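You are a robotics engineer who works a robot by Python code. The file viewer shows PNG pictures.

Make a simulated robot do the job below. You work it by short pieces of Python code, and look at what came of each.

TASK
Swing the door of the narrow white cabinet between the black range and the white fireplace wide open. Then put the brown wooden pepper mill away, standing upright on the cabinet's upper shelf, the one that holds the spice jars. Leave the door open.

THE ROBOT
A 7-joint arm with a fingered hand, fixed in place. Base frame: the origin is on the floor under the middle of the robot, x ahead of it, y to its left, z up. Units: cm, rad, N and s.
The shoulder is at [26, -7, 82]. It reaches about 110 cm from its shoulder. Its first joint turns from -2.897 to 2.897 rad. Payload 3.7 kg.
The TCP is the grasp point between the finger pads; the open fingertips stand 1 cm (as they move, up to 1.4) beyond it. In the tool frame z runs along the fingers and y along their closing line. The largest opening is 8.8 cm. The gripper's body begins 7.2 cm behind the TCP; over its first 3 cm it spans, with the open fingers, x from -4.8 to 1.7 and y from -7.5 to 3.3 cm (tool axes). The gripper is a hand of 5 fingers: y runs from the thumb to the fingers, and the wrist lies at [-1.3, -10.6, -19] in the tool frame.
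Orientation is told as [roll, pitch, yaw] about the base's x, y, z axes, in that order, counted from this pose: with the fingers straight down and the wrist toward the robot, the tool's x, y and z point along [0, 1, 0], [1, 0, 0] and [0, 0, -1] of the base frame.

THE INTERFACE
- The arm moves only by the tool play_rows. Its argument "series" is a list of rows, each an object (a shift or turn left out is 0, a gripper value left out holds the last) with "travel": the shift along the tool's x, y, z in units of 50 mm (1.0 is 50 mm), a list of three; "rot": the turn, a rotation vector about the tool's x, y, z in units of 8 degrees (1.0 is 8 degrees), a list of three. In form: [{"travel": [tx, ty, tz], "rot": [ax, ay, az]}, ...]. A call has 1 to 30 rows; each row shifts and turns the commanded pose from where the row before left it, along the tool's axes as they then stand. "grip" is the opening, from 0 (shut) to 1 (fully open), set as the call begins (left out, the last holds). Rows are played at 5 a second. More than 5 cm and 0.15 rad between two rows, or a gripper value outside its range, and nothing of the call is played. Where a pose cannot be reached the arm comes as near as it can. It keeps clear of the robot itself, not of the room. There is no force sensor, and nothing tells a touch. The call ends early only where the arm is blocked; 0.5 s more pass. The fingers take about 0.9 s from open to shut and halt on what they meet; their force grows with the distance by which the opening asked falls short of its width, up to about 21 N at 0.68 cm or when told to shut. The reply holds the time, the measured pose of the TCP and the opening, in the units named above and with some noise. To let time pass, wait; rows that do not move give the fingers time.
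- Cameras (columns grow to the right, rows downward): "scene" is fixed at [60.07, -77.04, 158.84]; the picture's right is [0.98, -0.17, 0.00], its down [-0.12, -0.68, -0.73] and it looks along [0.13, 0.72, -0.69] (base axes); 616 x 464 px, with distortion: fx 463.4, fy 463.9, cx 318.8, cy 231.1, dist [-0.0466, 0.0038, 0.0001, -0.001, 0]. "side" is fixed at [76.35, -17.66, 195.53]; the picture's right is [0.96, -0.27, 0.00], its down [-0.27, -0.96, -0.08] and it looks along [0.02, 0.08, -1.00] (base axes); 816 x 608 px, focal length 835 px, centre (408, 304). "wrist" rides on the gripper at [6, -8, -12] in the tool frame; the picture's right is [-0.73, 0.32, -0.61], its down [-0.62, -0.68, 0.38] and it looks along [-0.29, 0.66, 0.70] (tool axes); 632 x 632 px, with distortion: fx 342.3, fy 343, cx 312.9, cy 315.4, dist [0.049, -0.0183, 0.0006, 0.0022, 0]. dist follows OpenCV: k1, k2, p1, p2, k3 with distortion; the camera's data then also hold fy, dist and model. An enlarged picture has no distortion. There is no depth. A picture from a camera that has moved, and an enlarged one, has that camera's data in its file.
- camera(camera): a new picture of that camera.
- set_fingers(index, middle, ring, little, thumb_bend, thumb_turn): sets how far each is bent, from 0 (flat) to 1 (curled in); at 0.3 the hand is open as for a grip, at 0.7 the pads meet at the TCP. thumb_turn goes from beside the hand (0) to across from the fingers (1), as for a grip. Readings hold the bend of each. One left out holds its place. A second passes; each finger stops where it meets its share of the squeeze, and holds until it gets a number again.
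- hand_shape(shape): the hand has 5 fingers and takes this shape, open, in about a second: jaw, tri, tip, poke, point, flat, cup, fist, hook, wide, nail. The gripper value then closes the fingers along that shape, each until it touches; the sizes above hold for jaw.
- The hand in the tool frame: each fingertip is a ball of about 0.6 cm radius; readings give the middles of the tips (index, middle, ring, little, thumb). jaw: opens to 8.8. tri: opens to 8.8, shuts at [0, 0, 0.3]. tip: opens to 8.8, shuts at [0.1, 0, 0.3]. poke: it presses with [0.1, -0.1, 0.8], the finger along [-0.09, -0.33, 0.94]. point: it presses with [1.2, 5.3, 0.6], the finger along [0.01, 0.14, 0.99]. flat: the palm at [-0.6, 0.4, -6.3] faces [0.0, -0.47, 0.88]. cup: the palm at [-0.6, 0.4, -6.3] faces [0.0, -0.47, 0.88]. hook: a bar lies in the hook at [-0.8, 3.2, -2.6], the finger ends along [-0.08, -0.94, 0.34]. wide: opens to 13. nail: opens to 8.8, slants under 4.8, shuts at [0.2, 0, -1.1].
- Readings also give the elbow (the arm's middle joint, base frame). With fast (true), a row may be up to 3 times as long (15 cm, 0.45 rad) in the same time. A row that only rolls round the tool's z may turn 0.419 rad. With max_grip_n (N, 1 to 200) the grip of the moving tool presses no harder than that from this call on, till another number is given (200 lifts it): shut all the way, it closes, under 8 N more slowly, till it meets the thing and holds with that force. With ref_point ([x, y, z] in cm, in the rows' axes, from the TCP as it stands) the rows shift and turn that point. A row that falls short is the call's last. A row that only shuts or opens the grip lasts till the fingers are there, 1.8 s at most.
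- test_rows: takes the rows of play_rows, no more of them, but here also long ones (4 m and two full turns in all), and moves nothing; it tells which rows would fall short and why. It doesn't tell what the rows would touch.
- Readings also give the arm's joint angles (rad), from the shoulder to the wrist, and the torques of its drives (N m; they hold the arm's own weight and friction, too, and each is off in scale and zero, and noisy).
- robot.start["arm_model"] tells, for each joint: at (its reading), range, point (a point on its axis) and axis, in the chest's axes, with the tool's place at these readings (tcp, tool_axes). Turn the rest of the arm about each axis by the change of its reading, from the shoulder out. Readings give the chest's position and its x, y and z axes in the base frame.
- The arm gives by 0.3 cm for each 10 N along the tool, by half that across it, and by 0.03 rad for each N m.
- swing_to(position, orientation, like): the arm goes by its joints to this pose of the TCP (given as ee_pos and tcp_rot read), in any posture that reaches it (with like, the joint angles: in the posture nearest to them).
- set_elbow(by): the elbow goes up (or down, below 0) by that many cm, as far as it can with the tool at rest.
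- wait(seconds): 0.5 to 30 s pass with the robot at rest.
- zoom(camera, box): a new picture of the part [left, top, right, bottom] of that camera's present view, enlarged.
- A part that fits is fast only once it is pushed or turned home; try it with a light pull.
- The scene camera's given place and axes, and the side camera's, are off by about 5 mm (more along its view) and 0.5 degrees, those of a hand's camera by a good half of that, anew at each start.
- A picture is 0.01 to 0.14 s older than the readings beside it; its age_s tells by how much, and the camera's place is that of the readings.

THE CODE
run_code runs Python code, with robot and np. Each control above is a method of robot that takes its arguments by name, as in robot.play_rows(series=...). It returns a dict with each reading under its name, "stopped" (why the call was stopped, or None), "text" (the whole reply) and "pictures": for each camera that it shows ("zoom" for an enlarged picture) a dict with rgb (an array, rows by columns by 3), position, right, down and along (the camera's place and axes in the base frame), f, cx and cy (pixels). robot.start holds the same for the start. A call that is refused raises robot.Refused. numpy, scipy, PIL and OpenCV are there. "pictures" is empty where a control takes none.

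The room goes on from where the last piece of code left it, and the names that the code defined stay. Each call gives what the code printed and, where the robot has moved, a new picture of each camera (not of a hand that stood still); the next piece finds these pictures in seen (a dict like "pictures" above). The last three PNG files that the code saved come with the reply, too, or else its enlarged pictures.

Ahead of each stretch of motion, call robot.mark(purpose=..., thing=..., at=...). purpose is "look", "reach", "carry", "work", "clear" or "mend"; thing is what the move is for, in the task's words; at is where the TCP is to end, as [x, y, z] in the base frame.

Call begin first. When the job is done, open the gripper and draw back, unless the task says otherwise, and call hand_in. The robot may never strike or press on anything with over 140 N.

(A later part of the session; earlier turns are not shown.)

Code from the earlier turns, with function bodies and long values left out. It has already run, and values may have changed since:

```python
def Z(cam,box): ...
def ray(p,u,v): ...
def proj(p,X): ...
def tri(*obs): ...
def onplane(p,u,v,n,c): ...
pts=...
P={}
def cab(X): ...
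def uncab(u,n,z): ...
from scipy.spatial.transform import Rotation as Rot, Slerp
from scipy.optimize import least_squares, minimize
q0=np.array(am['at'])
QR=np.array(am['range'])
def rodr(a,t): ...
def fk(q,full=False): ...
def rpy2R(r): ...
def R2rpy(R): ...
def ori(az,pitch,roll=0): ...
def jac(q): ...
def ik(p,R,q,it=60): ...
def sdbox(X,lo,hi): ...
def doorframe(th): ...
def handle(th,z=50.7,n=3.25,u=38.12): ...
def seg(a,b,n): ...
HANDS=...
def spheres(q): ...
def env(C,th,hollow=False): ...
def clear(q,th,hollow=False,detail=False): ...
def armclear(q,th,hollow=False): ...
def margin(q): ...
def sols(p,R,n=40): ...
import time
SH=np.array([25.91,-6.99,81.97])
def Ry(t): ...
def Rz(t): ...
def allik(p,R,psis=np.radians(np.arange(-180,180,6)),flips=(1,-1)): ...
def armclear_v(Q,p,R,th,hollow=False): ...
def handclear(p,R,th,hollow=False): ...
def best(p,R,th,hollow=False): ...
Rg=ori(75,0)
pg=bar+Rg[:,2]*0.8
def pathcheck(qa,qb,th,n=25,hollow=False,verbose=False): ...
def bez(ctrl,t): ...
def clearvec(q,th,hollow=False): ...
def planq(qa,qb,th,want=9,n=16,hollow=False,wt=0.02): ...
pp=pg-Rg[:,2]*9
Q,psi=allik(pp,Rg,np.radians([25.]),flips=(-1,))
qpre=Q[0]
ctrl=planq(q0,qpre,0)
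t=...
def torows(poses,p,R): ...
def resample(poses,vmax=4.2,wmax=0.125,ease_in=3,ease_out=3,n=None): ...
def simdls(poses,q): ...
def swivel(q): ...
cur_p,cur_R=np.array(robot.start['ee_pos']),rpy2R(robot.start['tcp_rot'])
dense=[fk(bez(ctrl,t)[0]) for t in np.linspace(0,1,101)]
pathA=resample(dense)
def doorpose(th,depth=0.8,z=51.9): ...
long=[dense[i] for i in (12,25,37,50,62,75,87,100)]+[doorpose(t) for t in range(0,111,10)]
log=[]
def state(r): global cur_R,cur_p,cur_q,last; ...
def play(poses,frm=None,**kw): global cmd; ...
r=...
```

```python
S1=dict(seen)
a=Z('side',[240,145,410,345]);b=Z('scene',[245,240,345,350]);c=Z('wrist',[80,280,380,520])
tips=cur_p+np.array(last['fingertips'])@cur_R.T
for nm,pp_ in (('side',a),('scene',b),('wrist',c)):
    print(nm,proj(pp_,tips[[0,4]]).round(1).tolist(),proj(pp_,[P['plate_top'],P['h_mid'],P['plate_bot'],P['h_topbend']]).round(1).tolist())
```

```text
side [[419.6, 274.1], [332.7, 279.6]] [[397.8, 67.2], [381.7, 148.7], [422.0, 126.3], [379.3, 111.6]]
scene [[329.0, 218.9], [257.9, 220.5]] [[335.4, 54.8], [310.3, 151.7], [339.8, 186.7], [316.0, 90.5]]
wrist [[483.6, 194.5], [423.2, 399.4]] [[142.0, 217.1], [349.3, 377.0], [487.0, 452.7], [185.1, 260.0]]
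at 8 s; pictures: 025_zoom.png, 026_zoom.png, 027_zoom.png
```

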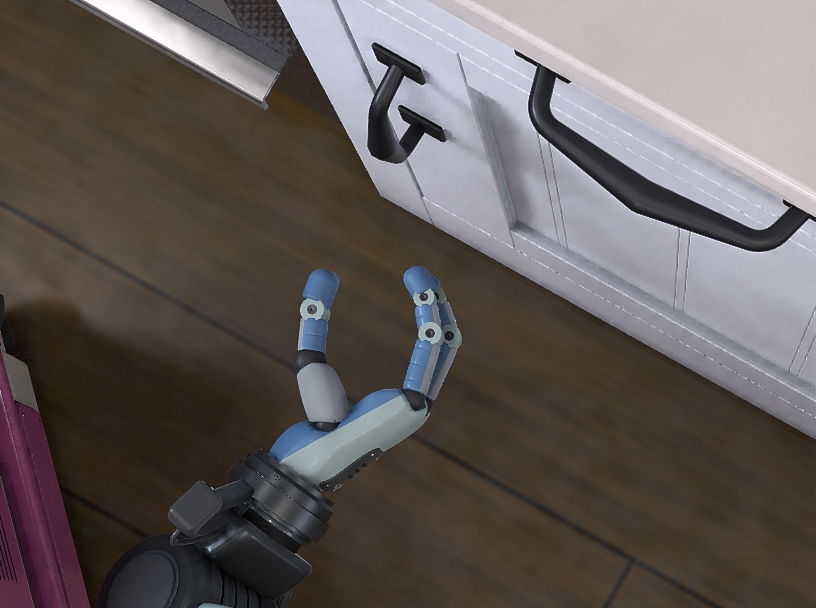

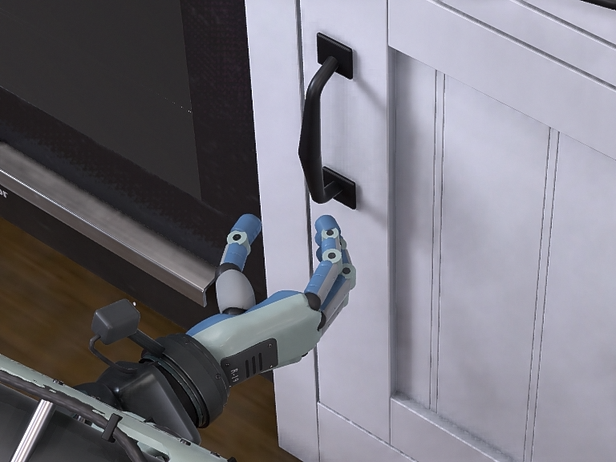

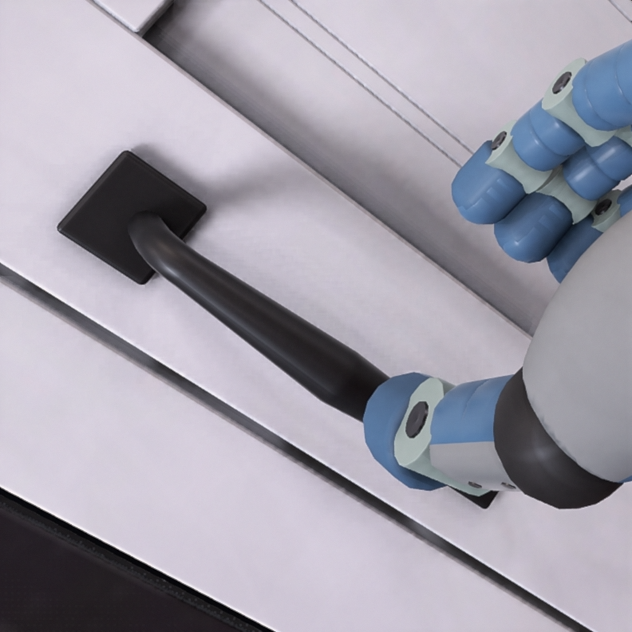

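```python
ti,_=tri((a,417,279),(b,327,225));tt,_=tri((a,324,283),(b,249,224))
print('tips tri',ti,tt,'read',tips[[0,4]],'diff',tips[0]-ti,tips[4]-tt)
for k in ('plate_top','h_mid','plate_bot','hinge_top'):
    print(k,'fixed',tri(*pts[k][:2]))
print('wrist only',tri(pts['plate_top'][2],(c,133,217)),tri(pts['h_mid'][2],(c,343,376)))
print('wrist+side',tri(pts['plate_top'][1],(c,133,217)),tri(pts['h_mid'][1],(c,343,376)))
print('all',tri(*pts['plate_top'],(c,133,217)),tri(*pts['h_mid'],(c,343,376)))
# finger outline in tool frame
for nm,(u,v) in dict(idx_dip=(424,297),idx_pip=(431,333),mid_pip=(449,336),idx_mcp=(416,401),th_ip=(312,310),th_mcp=(312,358)).items():
    X=onplane(a,u+5,v-4,[0,0,1],52.6);print(nm,(X-cur_p)@cur_R)
```

```text
tips tri [69.378  8.63  52.147] [64.104  9.932 51.79 ] read [[69.579  8.786 52.583]
 [64.693  9.916 52.078]] diff [0.201 0.156 0.436] [ 0.589 -0.015  0.288]
plate_top fixed (array([71.722, 19.433, 57.73 ]), array([0.037, 0.037]))
h_mid fixed (array([69.323, 17.193, 50.101]), array([0.012, 0.012]))
plate_bot fixed (array([71.662, 19.416, 43.02 ]), array([0.025, 0.025]))
hinge_top fixed (array([98.717, -7.68 , 59.721]), array([0.111, 0.111]))
wrist only (array([71.558, 19.138, 58.287]), array([0.061, 0.061])) (array([69.141, 16.651, 50.943]), array([0.035, 0.035]))
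wrist+side (array([71.72, 19.33, 58.25]), array([0.07, 0.07])) (array([69.37 , 17.024, 50.779]), array([0.005, 0.005]))
all (array([71.664, 19.185, 58.195]), array([0.135, 0.157, 0.081, 0.132])) (array([69.28 , 16.792, 50.794]), array([0.149, 0.243, 0.166, 0.088]))
idx_dip [ 0.511  3.034 -0.73 ]
idx_pip [ 0.516  3.423 -2.797]
mid_pip [ 0.52   4.444 -2.981]
idx_mcp [ 0.522  2.557 -6.671]
th_ip [ 0.493 -3.33  -1.402]
th_mcp [ 0.499 -3.331 -4.149]
at 8 s; pictures: none, as the robot has not moved
```

```python
off=np.array([0.07,0.08,0])
pg=handle(0,z=51.9,n=3.15)+off+Rg[:,2]*0.8
print(pg)
robot.mark(purpose='reach',thing='handle of the cabinet door',at=[float(v) for v in pg])
r=play(resample([(cur_p,cur_R),(pg,Rg)],vmax=2.2,ease_in=1,ease_out=3))
a=Z('side',[270,130,390,250]);b=Z('scene',[255,235,335,315]);c=Z('wrist',[130,220,430,520])
```

```text
[69.67  17.742 51.9  ]
t 9.4 p [69.51 17.75 51.86] z [0.258 0.966 0.   ] open 3.76 stopped None
  q [ 0.518  1.62   0.63   2.318 -0.871 -1.436  0.604] elbow [67.46, -27.7, 76.16] sw 58 fkerr [-0.131  0.061  0.14 ]
  tau [-0.59, -24.15, 7.54, 4.11, -0.78, -0.45, 0.0] bend [0.53, 0.53, 0.53, 0.53, 0.52, 1.0]
  err [-0.16   0.008 -0.04 ] [0.056 0.163 0.046]
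at 9 s; pictures: scene, wrist, side, 029_zoom.png, 030_zoom.png, 031_zoom.png
```

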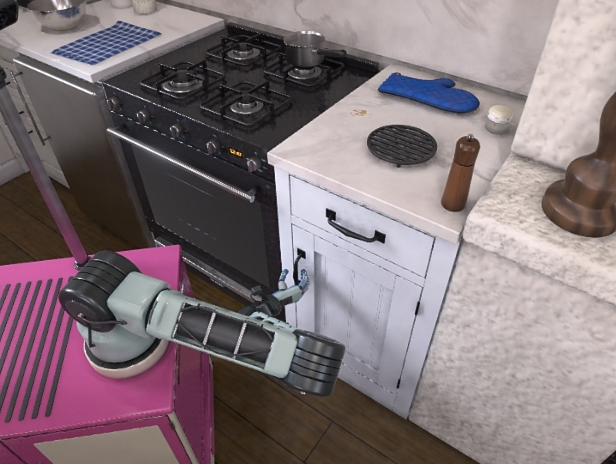

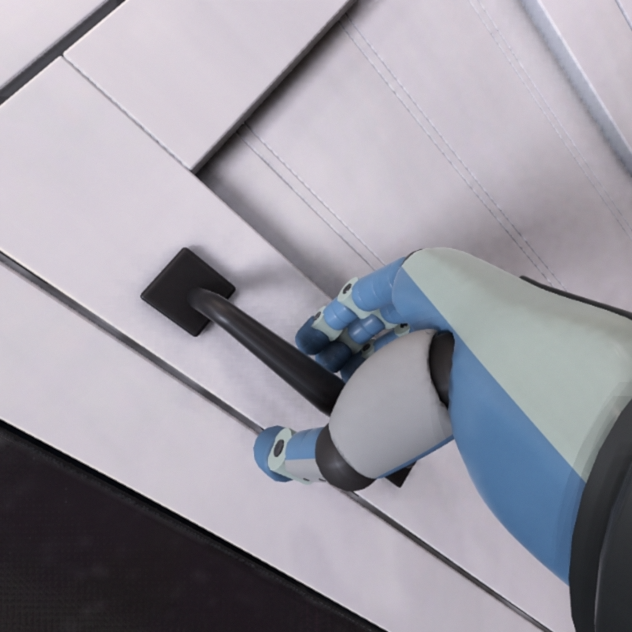

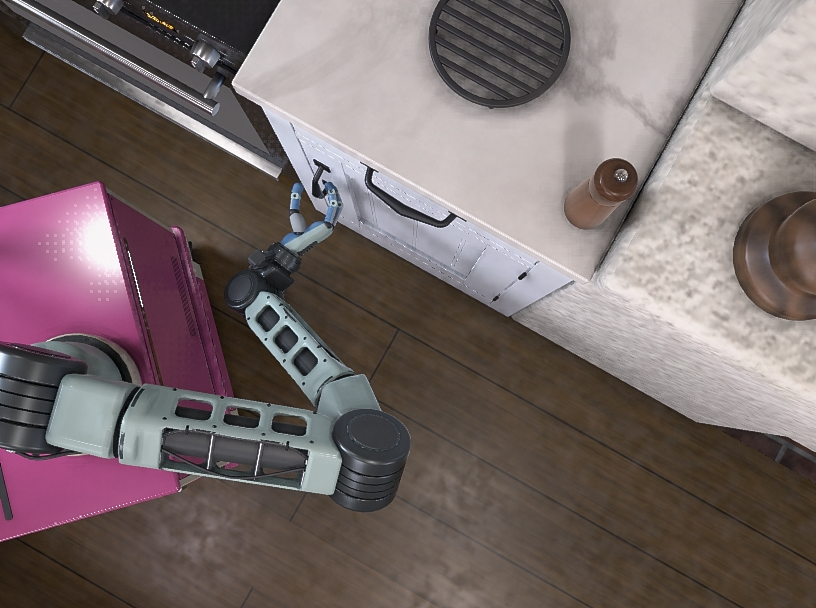

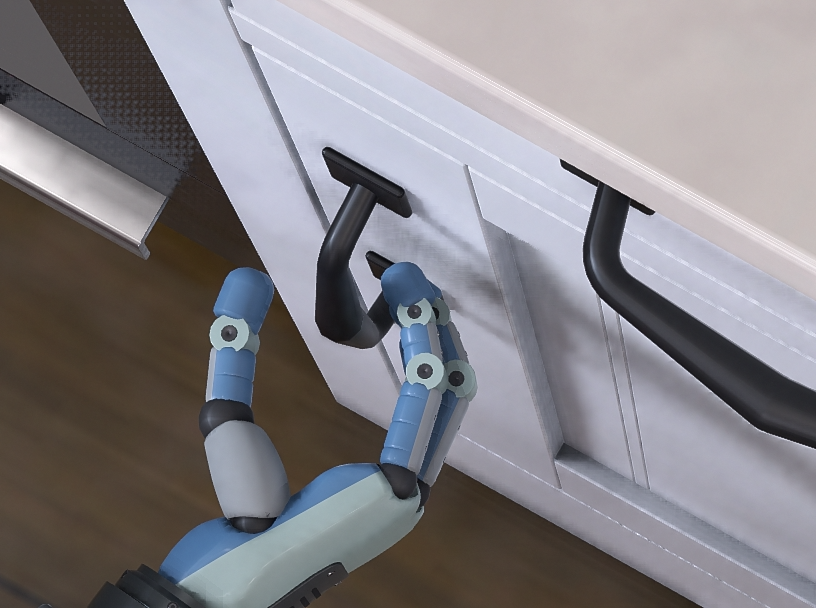

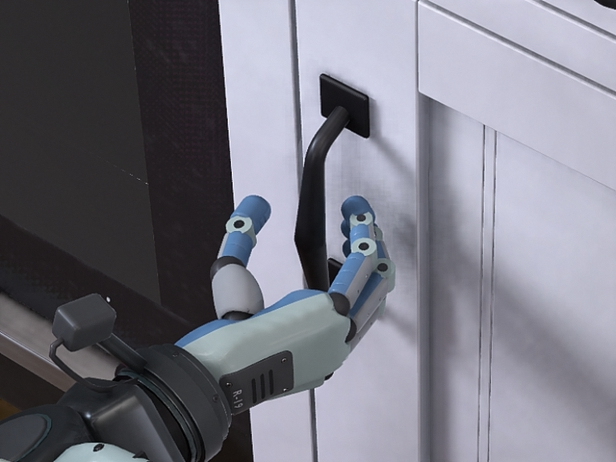

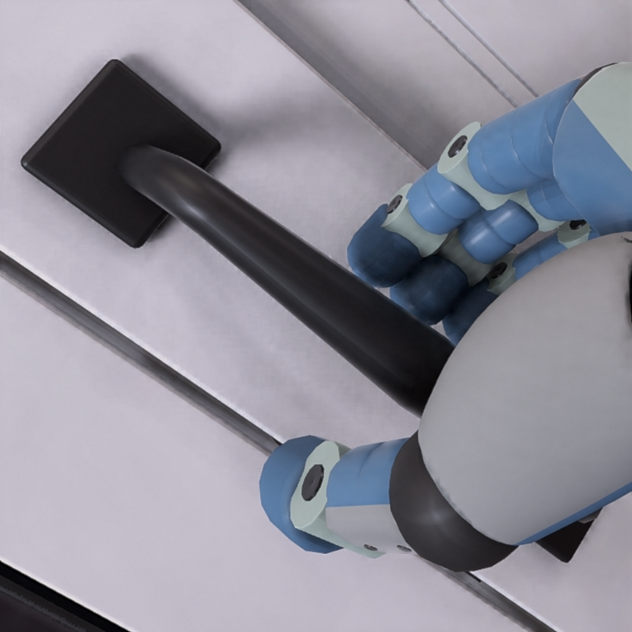

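```python
robot.mark(purpose='reach',thing='handle of the cabinet door',at=[float(v) for v in pg])
r=robot.play_rows(series=[{}],grip=0.0);state(r);print(r['fingertips'])
a=Z('side',[270,130,390,250]);c=Z('wrist',[130,220,430,520])
def dp(th):
    p,R=doorpose(th);return p+off,R
for th in range(0,111,10):
    p,R=dp(th);Q,psi=allik(p,R,np.radians([10,25,40,55,70,85]),flips=(-1,));c_,E=armclear_v(Q,p,R,th)
    print(th,'clr',c_.round(1),'marg',np.minimum(Q-QR[:,0],QR[:,1]-Q).min(1).round(2),'hand %.1f'%handclear(p,R,th))
for (q,e),th in zip(simdls([dp(t) for t in range(0,111,5)],cur_q),range(0,111,5)):print(th,q,round(swivel(q)),clear(q,th,False,True))
```

```text
t 11.9 p [69.54 17.91 51.87] z [ 0.259  0.966 -0.005] open 0.67 stopped None
  q [ 0.515  1.62   0.632  2.316 -0.867 -1.438  0.593] elbow [67.27, -27.77, 76.43] sw 59 fkerr [-0.061  0.01   0.103]
  tau [1.09, -25.49, 6.19, 3.23, -0.39, -1.12, 0.32] bend [0.69, 0.68, 0.63, 0.65, 0.72, 1.0]
[[0.48, 0.94, 0.24], [-0.79, 0.87, 0.28], [-2.26, 1.52, -0.14], [-3.6, 1.46, -1.02], [-0.01, -0.31, 0.15]]
0 clr [ 4.2  9.2 12.2 12.2 10.7  6.8] marg [0.04 0.18 0.25 0.25 0.25 0.17] hand 4.9
10 clr [11.2 11.2 11.2 11.2  9.2  4.6] marg [0.18 0.21 0.21 0.21 0.21 0.17] hand 4.9
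20 clr [11.5 11.5 11.5 11.1  8.1  5. ] marg [0.23 0.23 0.23 0.23 0.23 0.17] hand 4.9
30 clr [12.6 12.6 12.  10.1  7.8  5.2] marg [ 0.3   0.3   0.3   0.3   0.3  -0.12] hand 5.0
40 clr [13.9 13.9 13.  11.5  9.9  6.4] marg [ 0.39  0.39  0.39  0.36 -0.01 -0.1 ] hand 5.4
50 clr [16.8 16.4 15.3 13.4 10.6  6.7] marg [ 0.5   0.5   0.41  0.15 -0.18 -0.04] hand 5.9
60 clr [17.1 16.4 15.3 13.5 10.7  6.9] marg [ 0.59  0.51  0.31  0.06 -0.23 -0.04] hand 5.9
70 clr [16.  16.2 15.2 13.4 10.7  7.1] marg [ 0.5   0.46  0.25  0.02 -0.24 -0.07] hand 5.2
80 clr [13.2 15.3 14.8 13.  10.5  7.2] marg [ 0.4   0.44  0.24  0.01 -0.23 -0.09] hand 4.5
90 clr [10.4 12.9 14.1 12.3 10.1  7. ] marg [ 0.3   0.43  0.24  0.02 -0.21 -0.12] hand 3.8
100 clr [ 8.4 10.6 11.9 10.9  8.9  6.5] marg [ 0.2   0.31  0.26  0.04 -0.18 -0.15] hand 3.0
110 clr [7.  7.9 8.8 8.4 7.1 5.8] marg [ 0.09  0.15  0.21  0.08 -0.16 -0.17] hand 2.3
0 [ 0.519  1.62   0.631  2.312 -0.872 -1.434  0.603] 58 {'cab': (np.float64(4.9), 'hand'), 'door': (np.float64(4.9), 'hand')}
5 [ 0.565  1.575  0.555  2.341 -0.993 -1.379  0.667] 52 {'cab': (np.float64(7.9), 'hand'), 'door': (np.float64(4.9), 'hand')}
10 [ 0.61   1.526  0.482  2.355 -1.128 -1.326  0.746] 44 {'door': (np.float64(4.9), 'hand')}
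15 [ 0.65   1.477  0.412  2.353 -1.275 -1.28   0.84 ] 37 {'door': (np.float64(4.9), 'hand')}
20 [ 0.684  1.428  0.347  2.337 -1.43  -1.248  0.947] 30 {'door': (np.float64(4.9), 'hand')}
25 [ 0.708  1.381  0.287  2.305 -1.587 -1.238  1.063] 24 {'door': (np.float64(4.9), 'hand')}
30 [ 0.73   1.345  0.232  2.271 -1.716 -1.253  1.157] 18 {'door': (np.float64(5.0), 'hand')}
35 [ 0.745  1.314  0.182  2.224 -1.838 -1.284  1.249] 14 {'door': (np.float64(5.1), 'hand')}
40 [ 0.767  1.293  0.141  2.179 -1.921 -1.324  1.314] 10 {'door': (np.float64(5.4), 'hand')}
45 [ 0.784  1.277  0.105  2.124 -1.995 -1.37   1.38 ] 7 {'door': (np.float64(5.6), 'hand')}
50 [ 0.806  1.268  0.077  2.069 -2.042 -1.416  1.433] 5 {'door': (np.float64(5.9), 'hand')}
55 [ 0.825  1.263  0.055  2.004 -2.08  -1.464  1.488] 4 {'door': (np.float64(6.1), 'hand')}
60 [ 0.84   1.263  0.038  1.931 -2.109 -1.513  1.545] 3 {'door': (np.float64(5.9), 'hand')}
65 [ 0.852  1.268  0.026  1.851 -2.129 -1.561  1.604] 2 {'door': (np.float64(5.5), 'hand')}
70 [ 0.86   1.28   0.019  1.762 -2.141 -1.609  1.665] 1 {'door': (np.float64(5.2), 'hand')}
75 [ 0.865  1.296  0.016  1.666 -2.146 -1.656  1.729] 1 {'door': (np.float64(4.9), 'hand')}
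80 [ 0.868  1.319  0.015  1.563 -2.144 -1.701  1.797] 1 {'door': (np.float64(4.5), 'hand')}
85 [ 0.867  1.349  0.018  1.45  -2.136 -1.744  1.869] 1 {'door': (np.float64(4.2), 'hand')}
90 [ 0.864  1.385  0.024  1.328 -2.122 -1.785  1.946] 2 {'door': (np.float64(3.8), 'hand')}
95 [ 0.858  1.429  0.033  1.193 -2.104 -1.824  2.031] 2 {'door': (np.float64(3.4), 'hand')}
100 [ 0.85   1.483  0.044  1.041 -2.08  -1.861  2.126] 3 {'door': (np.float64(3.0), 'hand')}
105 [ 0.838  1.553  0.06   0.86  -2.051 -1.9    2.237] 4 {'door': (np.float64(2.7), 'hand')}
110 [ 0.821  1.653  0.084  0.617 -2.014 -1.944  2.382] 5 {'door': (np.float64(2.3), 'hand')}
at 12 s; pictures: scene, wrist, side, 034_zoom.png, 035_zoom.png
```

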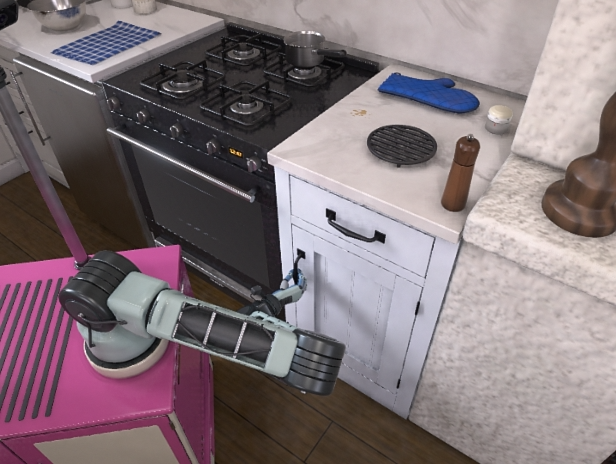

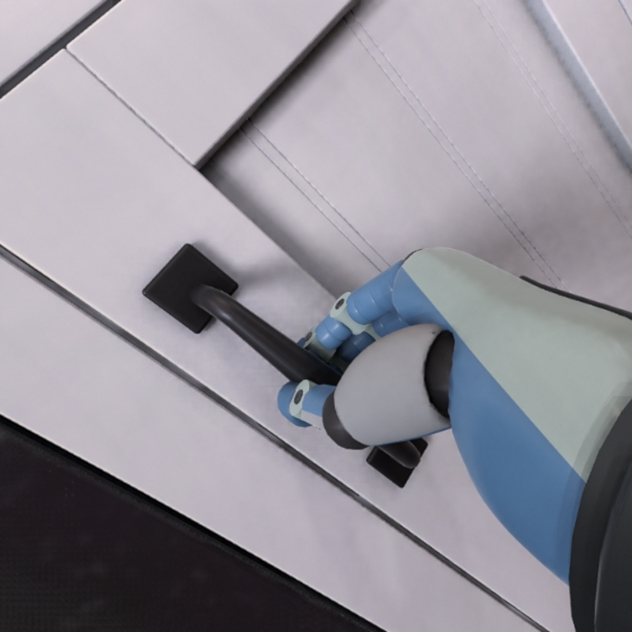

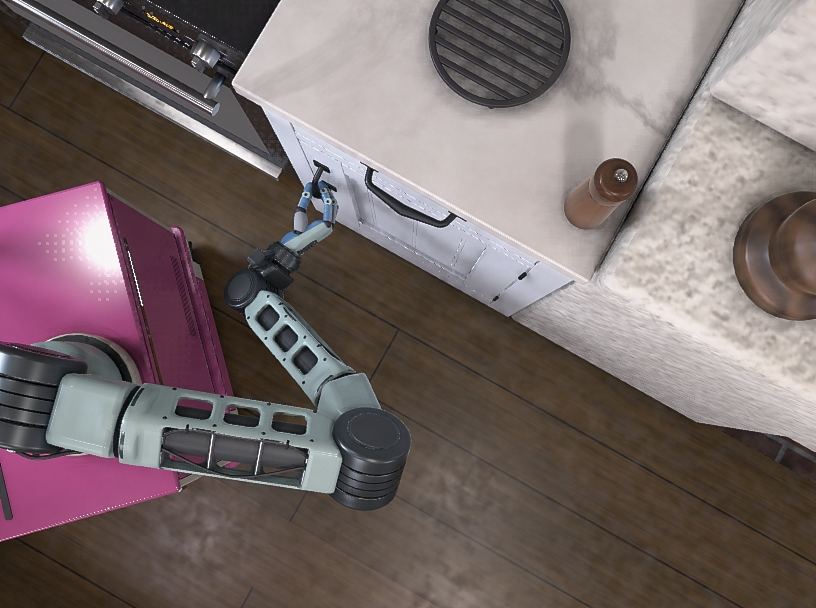

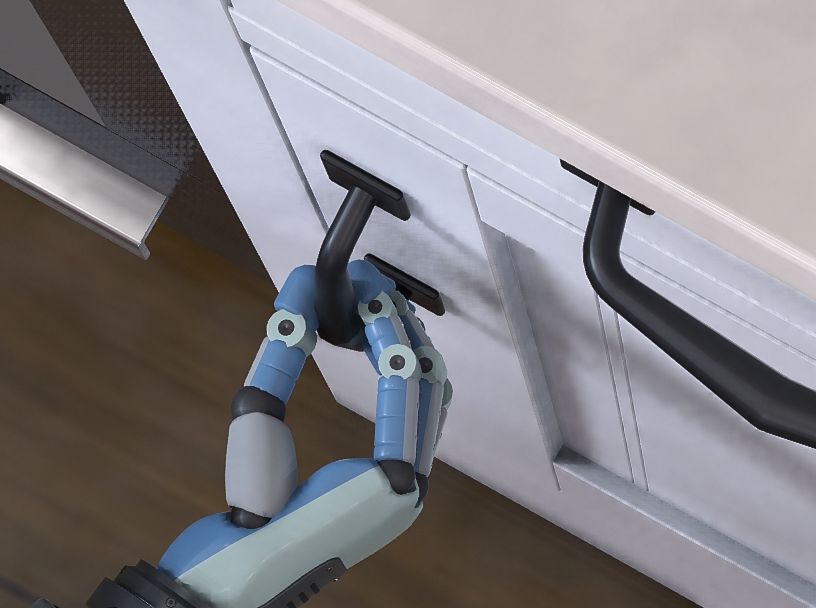

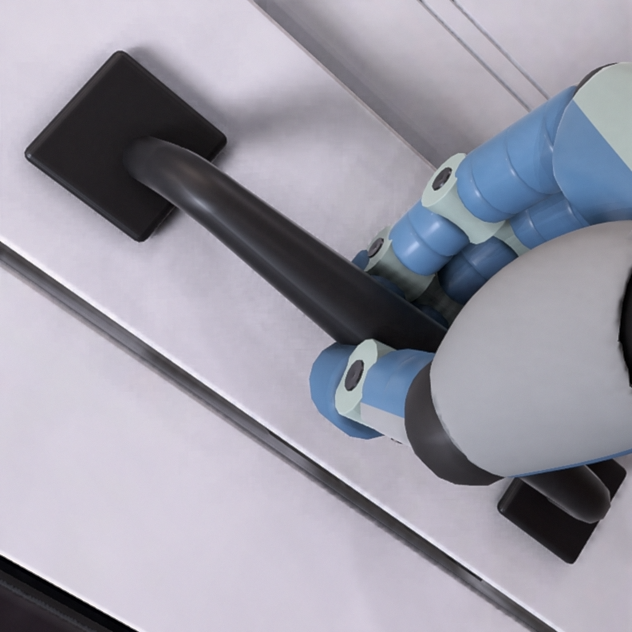

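```python
bt=np.array([0,0.25,-1.1])
H2=np.array([98.68,-7.84,0])
bar0=cur_p+cur_R@bt;print(bar0,np.linalg.norm((bar0-H2)[:2]))
from scipy.interpolate import PchipInterpolator
azf=PchipInterpolator([0,15,30,45,70,110],[75,89,101,107,109,110])
def dp(th):
    v=bar0-H2;b=H2+Rz(np.radians(th))@v;R=ori(float(azf(th)),0);return b-R@bt,R
pathD=resample([dp(t) for t in np.linspace(0,85,86)],vmax=2.45,ease_in=4,ease_out=3);print(len(pathD))
rows=torows(pathD,cur_p,cur_R)
tr=robot.test_rows(series=rows);print(tr['text'])
if 'every row is in reach' in tr['text'] and len(rows)<=30:
    robot.mark(purpose='work',thing='door of the narrow white cabinet',at=[float(v) for v in pathD[-1][0]])
    r=play(pathD);print(r['fingertips'])
```

```text
[69.497 16.783 51.876] 38.183193162996155
27
every row is in reach
fingertips at the last pose, as now bent (base frame): [[72.1, -33.5, 52.2], [72.0, -33.4, 50.9], [72.7, -33.5, 49.4], [73.0, -34.5, 48.1], [71.0, -34.0, 51.7]]
t 17.8 p [ 71.37 -33.82  51.69] z [-0.338  0.941  0.003] open 0.29 stopped None
  q [ 0.857  1.347 -0.003  1.464 -2.101 -1.751  1.848] elbow [56.36, -42.12, 88.08] sw -0 fkerr [-0.259 -0.046  0.169]
  tau [2.08, -33.55, -1.91, -4.48, -0.34, -0.75, 0.02] bend [0.69, 0.71, 0.69, 0.61, 0.74, 1.0]
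  err [ 0.366 -0.007 -0.186] [ 0.269 -0.208  0.219]
[[0.36, 0.83, 0.23], [-1.04, 0.59, 0.26], [-2.26, 0.72, -0.13], [-3.51, 1.68, -0.97], [-0.12, 0.47, -0.04]]
at 18 s; pictures: scene, wrist, side
```

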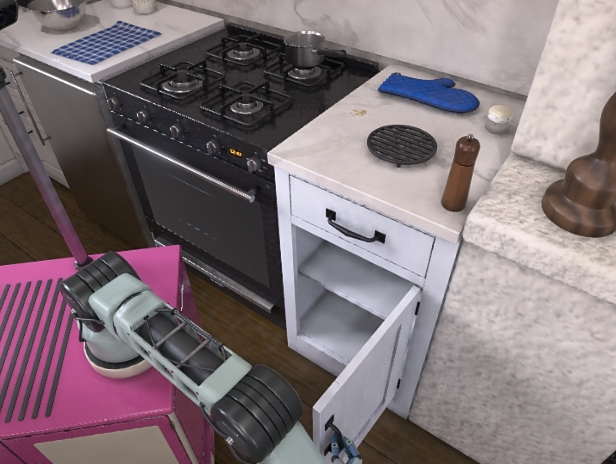

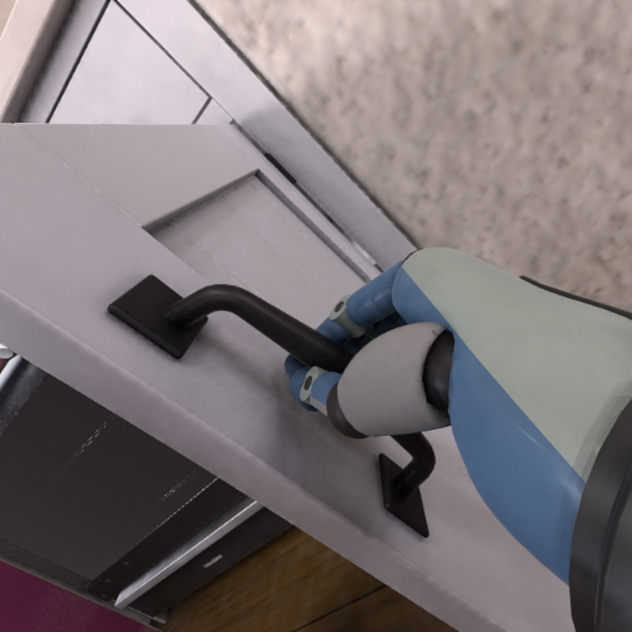

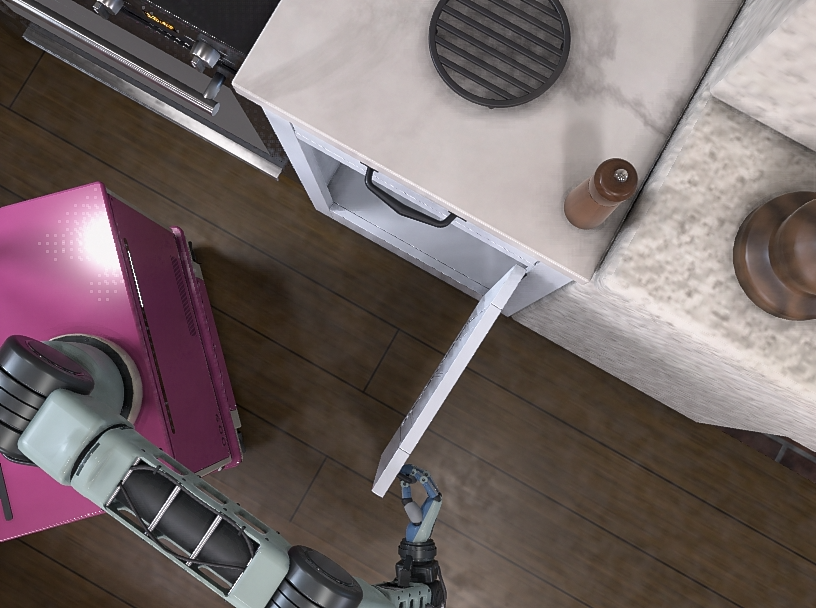

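```python
S2=dict(seen)
a=Z('side',[350,430,470,560]);b=Z('scene',[270,210,440,380]);c=Z('side',[340,240,560,520])
```

```text
at 18 s; pictures: 040_zoom.png, 041_zoom.png, 042_zoom.png
```

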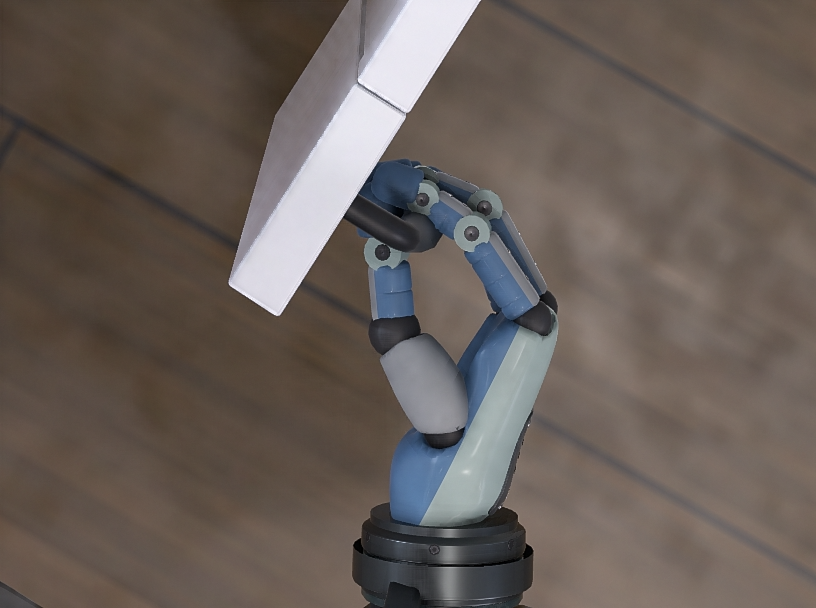

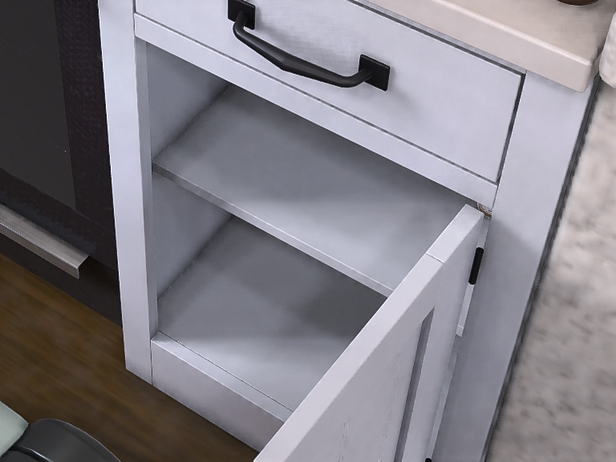

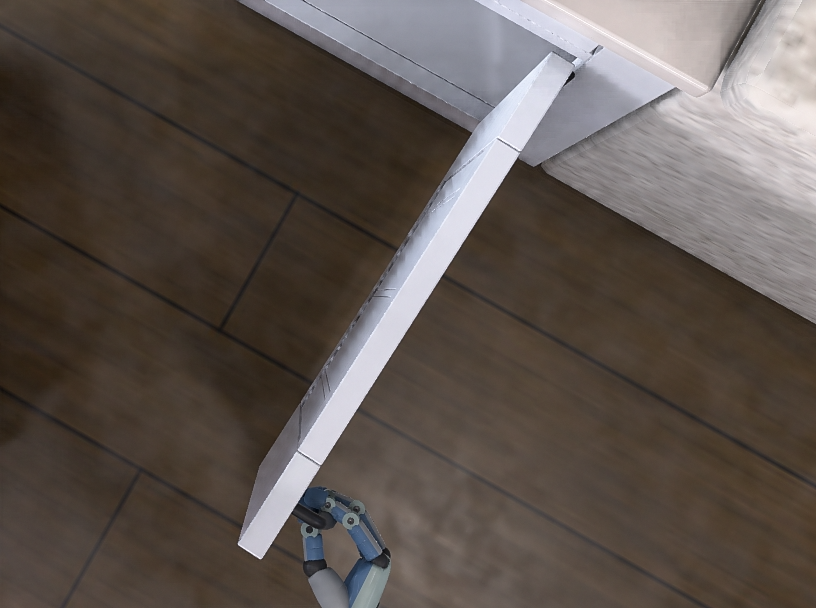

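```python
A=onplane(c,262,559,[0,0,1],67.8);B=onplane(c,573,65,[0,0,1],67.8);d=cab(A)-cab(B);print(cab(A),cab(B),np.degrees(np.arctan2(d[1],d[0])))
A2=onplane(c,238,544,[0,0,1],67.8);print('thick',np.linalg.norm(A-A2))
d_=Z('side',[280,120,420,230]);e_=Z('scene',[285,250,345,350])
```

```text
[ 2.847 40.853 67.8  ] [ 0.606  0.028 67.8  ] 86.85839909163764
thick 1.9577132136160673
at 18 s; pictures: 043_zoom.png, 044_zoom.png
```

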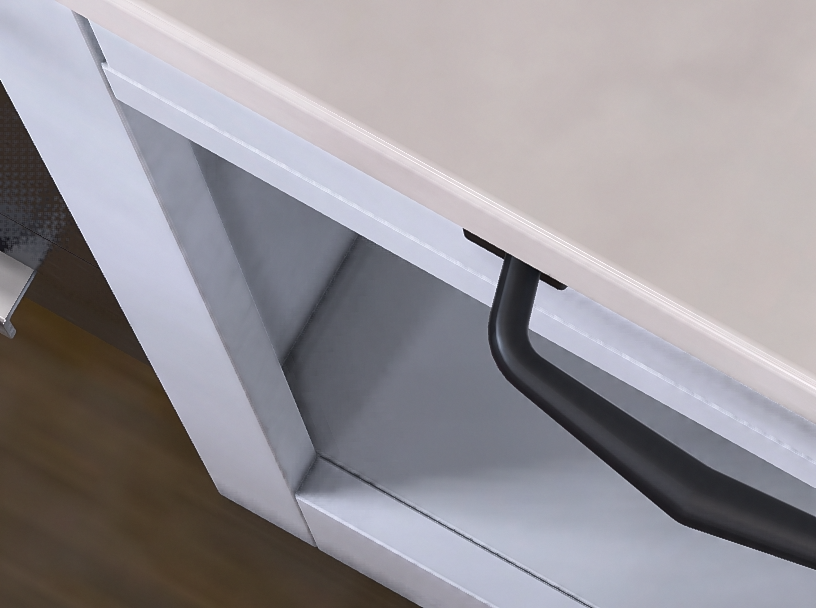

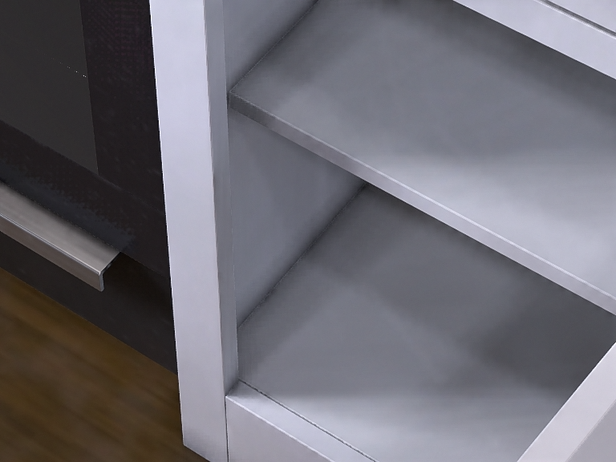

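```python
robot.mark(purpose='work',thing='door of the narrow white cabinet',at=[float(v) for v in dp(97)[0]])
def dooran(pic):
    pass
th_c=85
for th_n in (91,97):
    ps_=resample([dp(t) for t in np.linspace(th_c,th_n,8)],vmax=1.3,ease_in=1,ease_out=1)
    r=play(ps_,frm=cmd);print(r['fingertips']);th_c=th_n
    e=cur_p-cmd[0];tang=doorframe(th_c)[1]
    print('lag',-e@tang)
    if r['stopped'] or -e@tang>0.3 or r['opening']>1.0 or abs(r['joint torques'][0])>7: break
c=Z('side',[380,240,600,560])
```

```text
t 19.3 p [ 74.28 -36.54  51.68] z [-0.344  0.939  0.009] open 0.26 stopped None
  q [ 0.848  1.391  0.     1.318 -2.079 -1.801  1.948] elbow [56.66, -41.89, 86.17] sw 0 fkerr [-0.124  0.165  0.185]
  tau [2.45, -36.63, -1.68, -6.2, 0.2, -1.52, 0.02] bend [0.7, 0.71, 0.69, 0.61, 0.75, 1.0]
  err [ 0.316 -0.042 -0.196] [0.554 0.018 0.386]
[[0.52, 0.78, 0.19], [-1.06, 0.52, 0.22], [-2.26, 0.72, -0.13], [-3.47, 1.85, -0.99], [0.01, 0.63, -0.18]]
lag -0.25668801176042433
t 20.8 p [ 77.51 -38.69  51.61] z [-0.35   0.937  0.004] open 0.25 stopped None
  q [ 0.864  1.447  0.054  1.15  -2.091 -1.819  2.066] elbow [56.58, -42.32, 83.61] sw 3 fkerr [-0.055 -0.019  0.21 ]
  tau [2.84, -35.93, -1.07, -6.32, 0.3, -0.78, 0.01] bend [0.68, 0.71, 0.69, 0.61, 0.75, 1.0]
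  err [ 0.322  0.167 -0.266] [ 0.266 -0.024  0.647]
[[0.38, 0.91, 0.3], [-1.01, 0.57, 0.16], [-2.29, 0.8, -0.01], [-3.49, 1.83, -1.0], [-0.09, 0.58, -0.23]]
lag -0.1500899197428908
at 21 s; pictures: scene, wrist, side, 047_zoom.png
```

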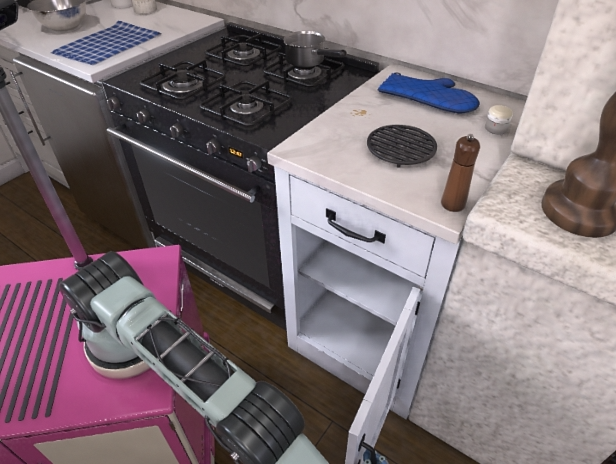

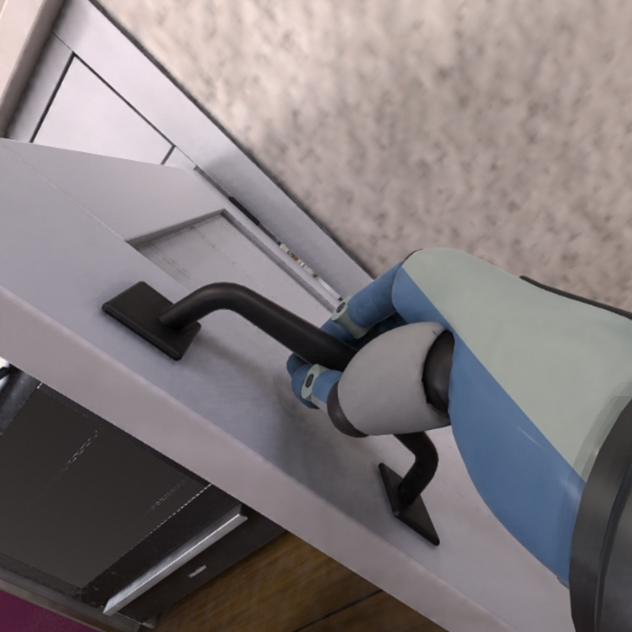

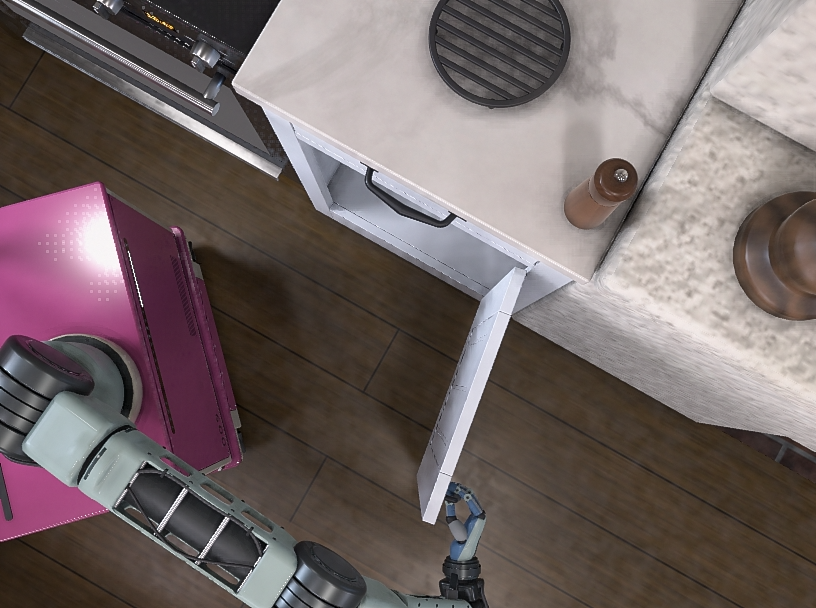

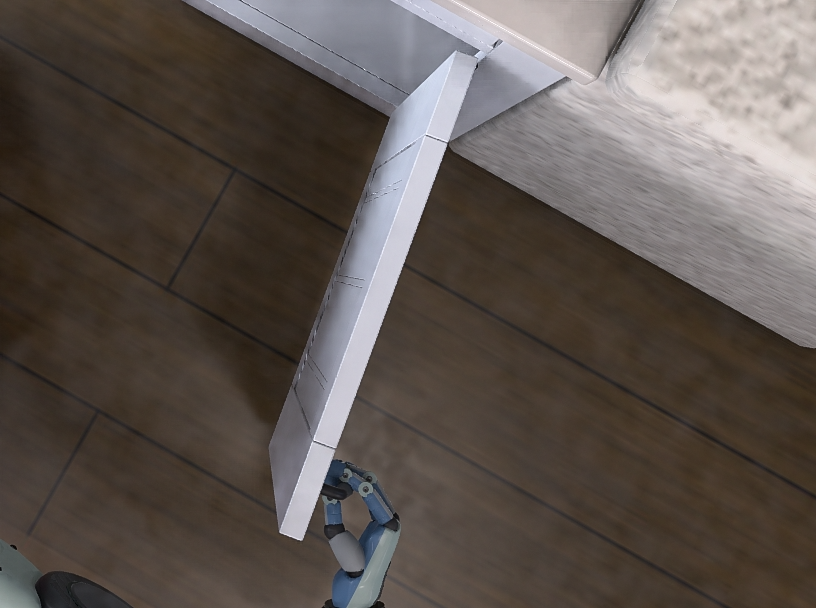

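```python
A=onplane(c,302,541,[0,0,1],67.8);B=onplane(c,476,59,[0,0,1],67.8);d=cab(A)-cab(B);print(cab(A),cab(B),np.degrees(np.arctan2(d[1],d[0])))
TH=98.3
HANDS0=HANDS.copy()
def sethand(a):
    global HANDS
    f=[[x,a,z,0.8] for x,z in((0.5,0.3),(-0.9,0.3),(-2.3,0),(-3.6,-1.2))]+[[x,a/2+3.0,-3,0.9] for x in(0.5,-0.9,-2.3,-3.6)]+[[0,-a,0.2,0.8],[0,-a/2-2.2,-1.5,0.9],[0,2.8,-6.7,1.2],[-3.4,2.8,-7,1.2]]
    HANDS=np.vstack([HANDS0,f])
sethand(2.3)
from scipy.interpolate import CubicSpline
def spline(way,n=120,ts=None):
    Wp=np.array([w[0] for w in way],float);An=np.array([list(w[1])+[0]*(3-len(w[1])) for w in way],float)
    s=np.r_[0,np.cumsum(np.linalg.norm(np.diff(Wp,axis=0),axis=1)**0.75)] if ts is None else np.array(ts,float)
    f=PchipInterpolator(s,Wp) if False else CubicSpline(s,Wp,bc_type='natural');g=PchipInterpolator(s,An)
    return [(f(x),ori(*g(x))) for x in np.linspace(0,s[-1],n)]
p0=cmd[0];R_=cmd[1];zt=R_[:,2];yt=R_[:,1]
p1=p0+yt*0.45-zt*0.3
way=[(p1,(110,0)),(p1-zt*2.5+yt*0.15,(110,0)),(p1-zt*6+[0,0,2.],(108,1)),((77,-48,61),(101,3)),((71,-45,69),(93,5)),((68,-34,77),(84,7))]
dn=spline(way)
pathR=resample(dn,vmax=3.6,ease_in=4,ease_out=2);print(len(pathR))
for (q,e),(p,R) in zip(simdls(pathR,cur_q),pathR):print(p,q,'%.3f'%e,round(swivel(q)),'door %.1f'%clear(q,TH),clear(q,TH,False,True))
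pl,Rl=pathR[-1];print('cam',cab(pl+Rl@np.array([6,-8,-12])))
```

```text
[-5.877 40.582 67.8  ] [ 0.548  0.197 67.8  ] 99.03992048528194
15
[ 77.976 -39.595  51.816] [ 0.867  1.458  0.053  1.113 -2.083 -1.825  2.09 ] 0.000 3 door 0.6 {'door': (np.float64(0.6), 'hand')}
[ 78.502 -40.817  51.807] [ 0.872  1.481  0.054  1.052 -2.08  -1.846  2.124] 0.000 3 door 1.7 {'door': (np.float64(1.7), 'hand')}
[ 79.238 -42.583  52.342] [ 0.88   1.501  0.056  0.976 -2.07  -1.87   2.172] 0.000 3 door 3.4 {'door': (np.float64(3.4), 'hand')}
[ 79.752 -44.653  53.901] [ 0.897  1.493  0.056  0.935 -2.053 -1.877  2.211] 0.000 3 door 5.1 {'door': (np.float64(5.1), 'hand')}
[ 79.26  -46.569  56.547] [ 0.924  1.441  0.052  0.97  -2.037 -1.867  2.219] 0.000 3 door 6.2 {'door': (np.float64(6.2), 'hand')}
[ 77.964 -47.698  59.385] [ 0.953  1.364  0.045  1.064 -2.024 -1.841  2.197] 0.000 3 door 6.7 {'door': (np.float64(6.7), 'hand')}
[ 76.203 -48.048  62.176] [ 0.98   1.278  0.036  1.181 -2.015 -1.814  2.161] 0.000 2 door 6.6 {'door': (np.float64(6.6), 'hand')}
[ 74.215 -47.581  64.795] [ 1.002  1.189  0.027  1.312 -2.005 -1.783  2.116] 0.000 2 door 6.0 {'door': (np.float64(6.0), 'hand')}
[ 72.289 -46.384  67.223] [ 1.02   1.1    0.02   1.447 -1.993 -1.748  2.069] 0.000 1 door 4.3 {'door': (np.float64(4.3), 'hand')}
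[ 70.691 -44.546  69.482] [ 1.03   1.014  0.015  1.58  -1.975 -1.711  2.023] 0.000 1 door 2.7 {'door': (np.float64(2.7), 'hand')}
[ 69.581 -42.209  71.569] [ 1.033  0.933  0.015  1.705 -1.948 -1.67   1.983] 0.000 1 door 1.8 {'door': (np.float64(1.8), 'hand')}
[ 68.858 -39.586  73.483] [ 1.03   0.857  0.018  1.821 -1.915 -1.63   1.948] 0.000 1 door 2.0 {'door': (np.float64(2.0), 'hand')}
[ 68.374 -36.821  75.273] [ 1.022  0.784  0.023  1.928 -1.876 -1.59   1.917] 0.000 1 door 3.3 {'door': (np.float64(3.3), 'hand')}
[ 68.119 -34.943  76.427] [ 1.015  0.737  0.028  1.995 -1.847 -1.565  1.899] 0.000 1 door 4.4 {'door': (np.float64(4.4), 'hand')}
[ 68. -34.  77.] [ 1.012  0.713  0.03   2.027 -1.832 -1.553  1.891] 0.000 1 door 5.1 {'door': (np.float64(5.1), 'hand')}
cam [ 2.231 53.79  84.418]
at 21 s; pictures: none, as the robot has not moved
```

```python
way=[(p1,(110,0)),(p1-zt*2.5+yt*0.15,(110,0)),(p1-zt*6+[0,0,2.],(108,1)),((77.5,-48,63),(101,3)),((71,-45,73),(92,6)),((67,-31,79),(80,9))]
pathR=resample(spline(way),vmax=3.8,ease_in=4,ease_out=2);print(len(pathR))
cl=[clear(q,TH) for q,e in simdls(pathR,cur_q)];print(np.round(cl,1))
tr=robot.test_rows(series=torows([(p1,R_)]+pathR,*cmd));print(tr['text'])
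if min(cl[3:])>3 and 'every row is in reach' in tr['text']:
    robot.mark(purpose='clear',thing='handle of the cabinet door',at=[float(v) for v in way[2][0]])
    r=play([(p0+(p1-p0)*k/3,R_) for k in (1,2,3)],frm=cmd,grip=0.38);print(r['fingertips'])
    if r['opening']>2.8:
        robot.mark(purpose='reach',thing='brown wooden pepper mill',at=[67,-31,79])
        r=play(pathR,frm=cmd)
```

```text
15
[0.7 2.  3.8 5.5 6.6 6.8 6.6 6.2 5.1 4.3 4.3 4.9 6.2 7.3 7.9]
every row is in reach
fingertips at the last pose, as now bent (base frame): [[68.3, -31.1, 79.2], [67.9, -31.3, 77.8], [68.0, -31.7, 76.6], [68.9, -33.1, 75.6], [67.9, -31.6, 78.8]]
t 21.9 p [ 78.06 -39.18  51.64] z [-0.347  0.938  0.004] open 2.72 stopped None
  q [ 0.862  1.452  0.052  1.133 -2.084 -1.819  2.079] elbow [56.65, -42.58, 83.3] sw 3 fkerr [-0.197  0.184  0.147]
  tau [-0.4, -36.7, 1.14, -6.08, 0.43, -0.72, -0.08] bend [0.54, 0.57, 0.57, 0.49, 0.6, 1.0]
  err [ 0.346 -0.194 -0.236] [0.246 0.029 0.418]
[[0.36, 2.4, 0.33], [-0.96, 1.96, 0.31], [-2.3, 2.15, -0.05], [-3.51, 3.1, -0.93], [-0.07, -1.69, 0.22]]
at 22 s; pictures: scene, wrist, side
```

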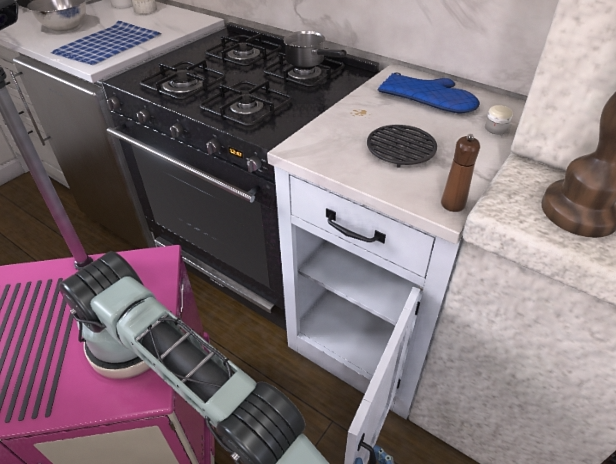

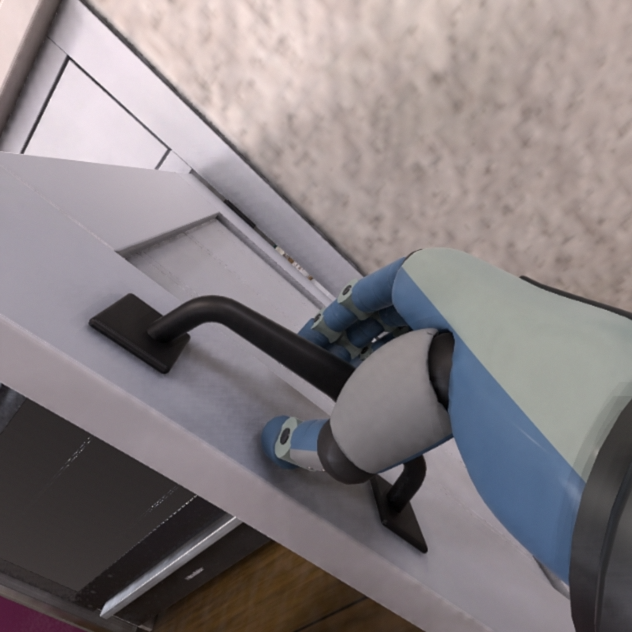

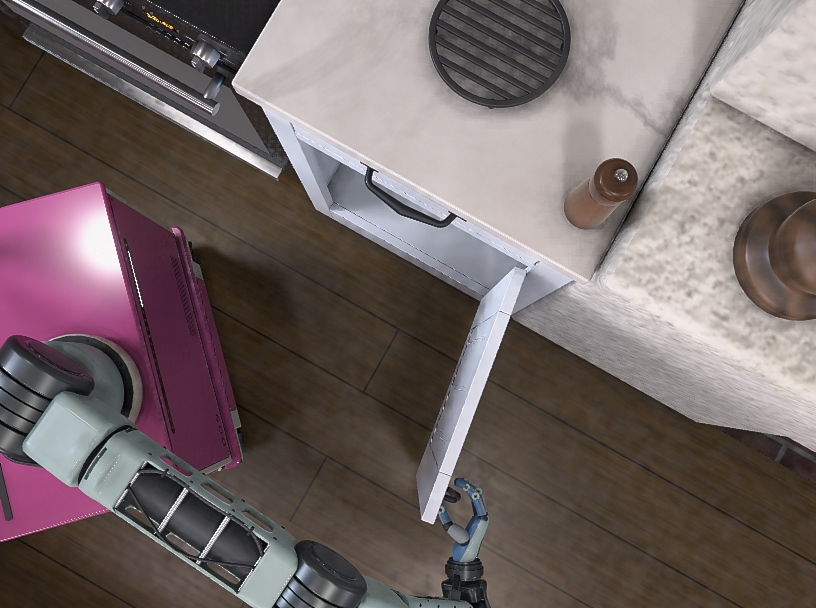

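```python
robot.mark(purpose='clear',thing='handle of the cabinet door',at=[67,-31,79])
r=play(pathR,frm=cmd)
```

```text
t 25.4 p [ 67.27 -31.44  78.7 ] z [ 0.167  0.974 -0.154] open 3.35 stopped None
  q [ 0.998  0.623  0.019  2.145 -1.772 -1.503  1.852] elbow [42.69, -32.77, 117.23] sw 1 fkerr [-0.217  0.095  0.032]
  tau [-0.44, -24.16, 0.16, -5.45, 0.3, -0.88, 0.04] bend [0.55, 0.55, 0.55, 0.55, 0.55, 1.0]
  err [ 0.27 -0.44 -0.3 ] [0.168 0.203 0.259]
at 25 s; pictures: scene, wrist, side
```

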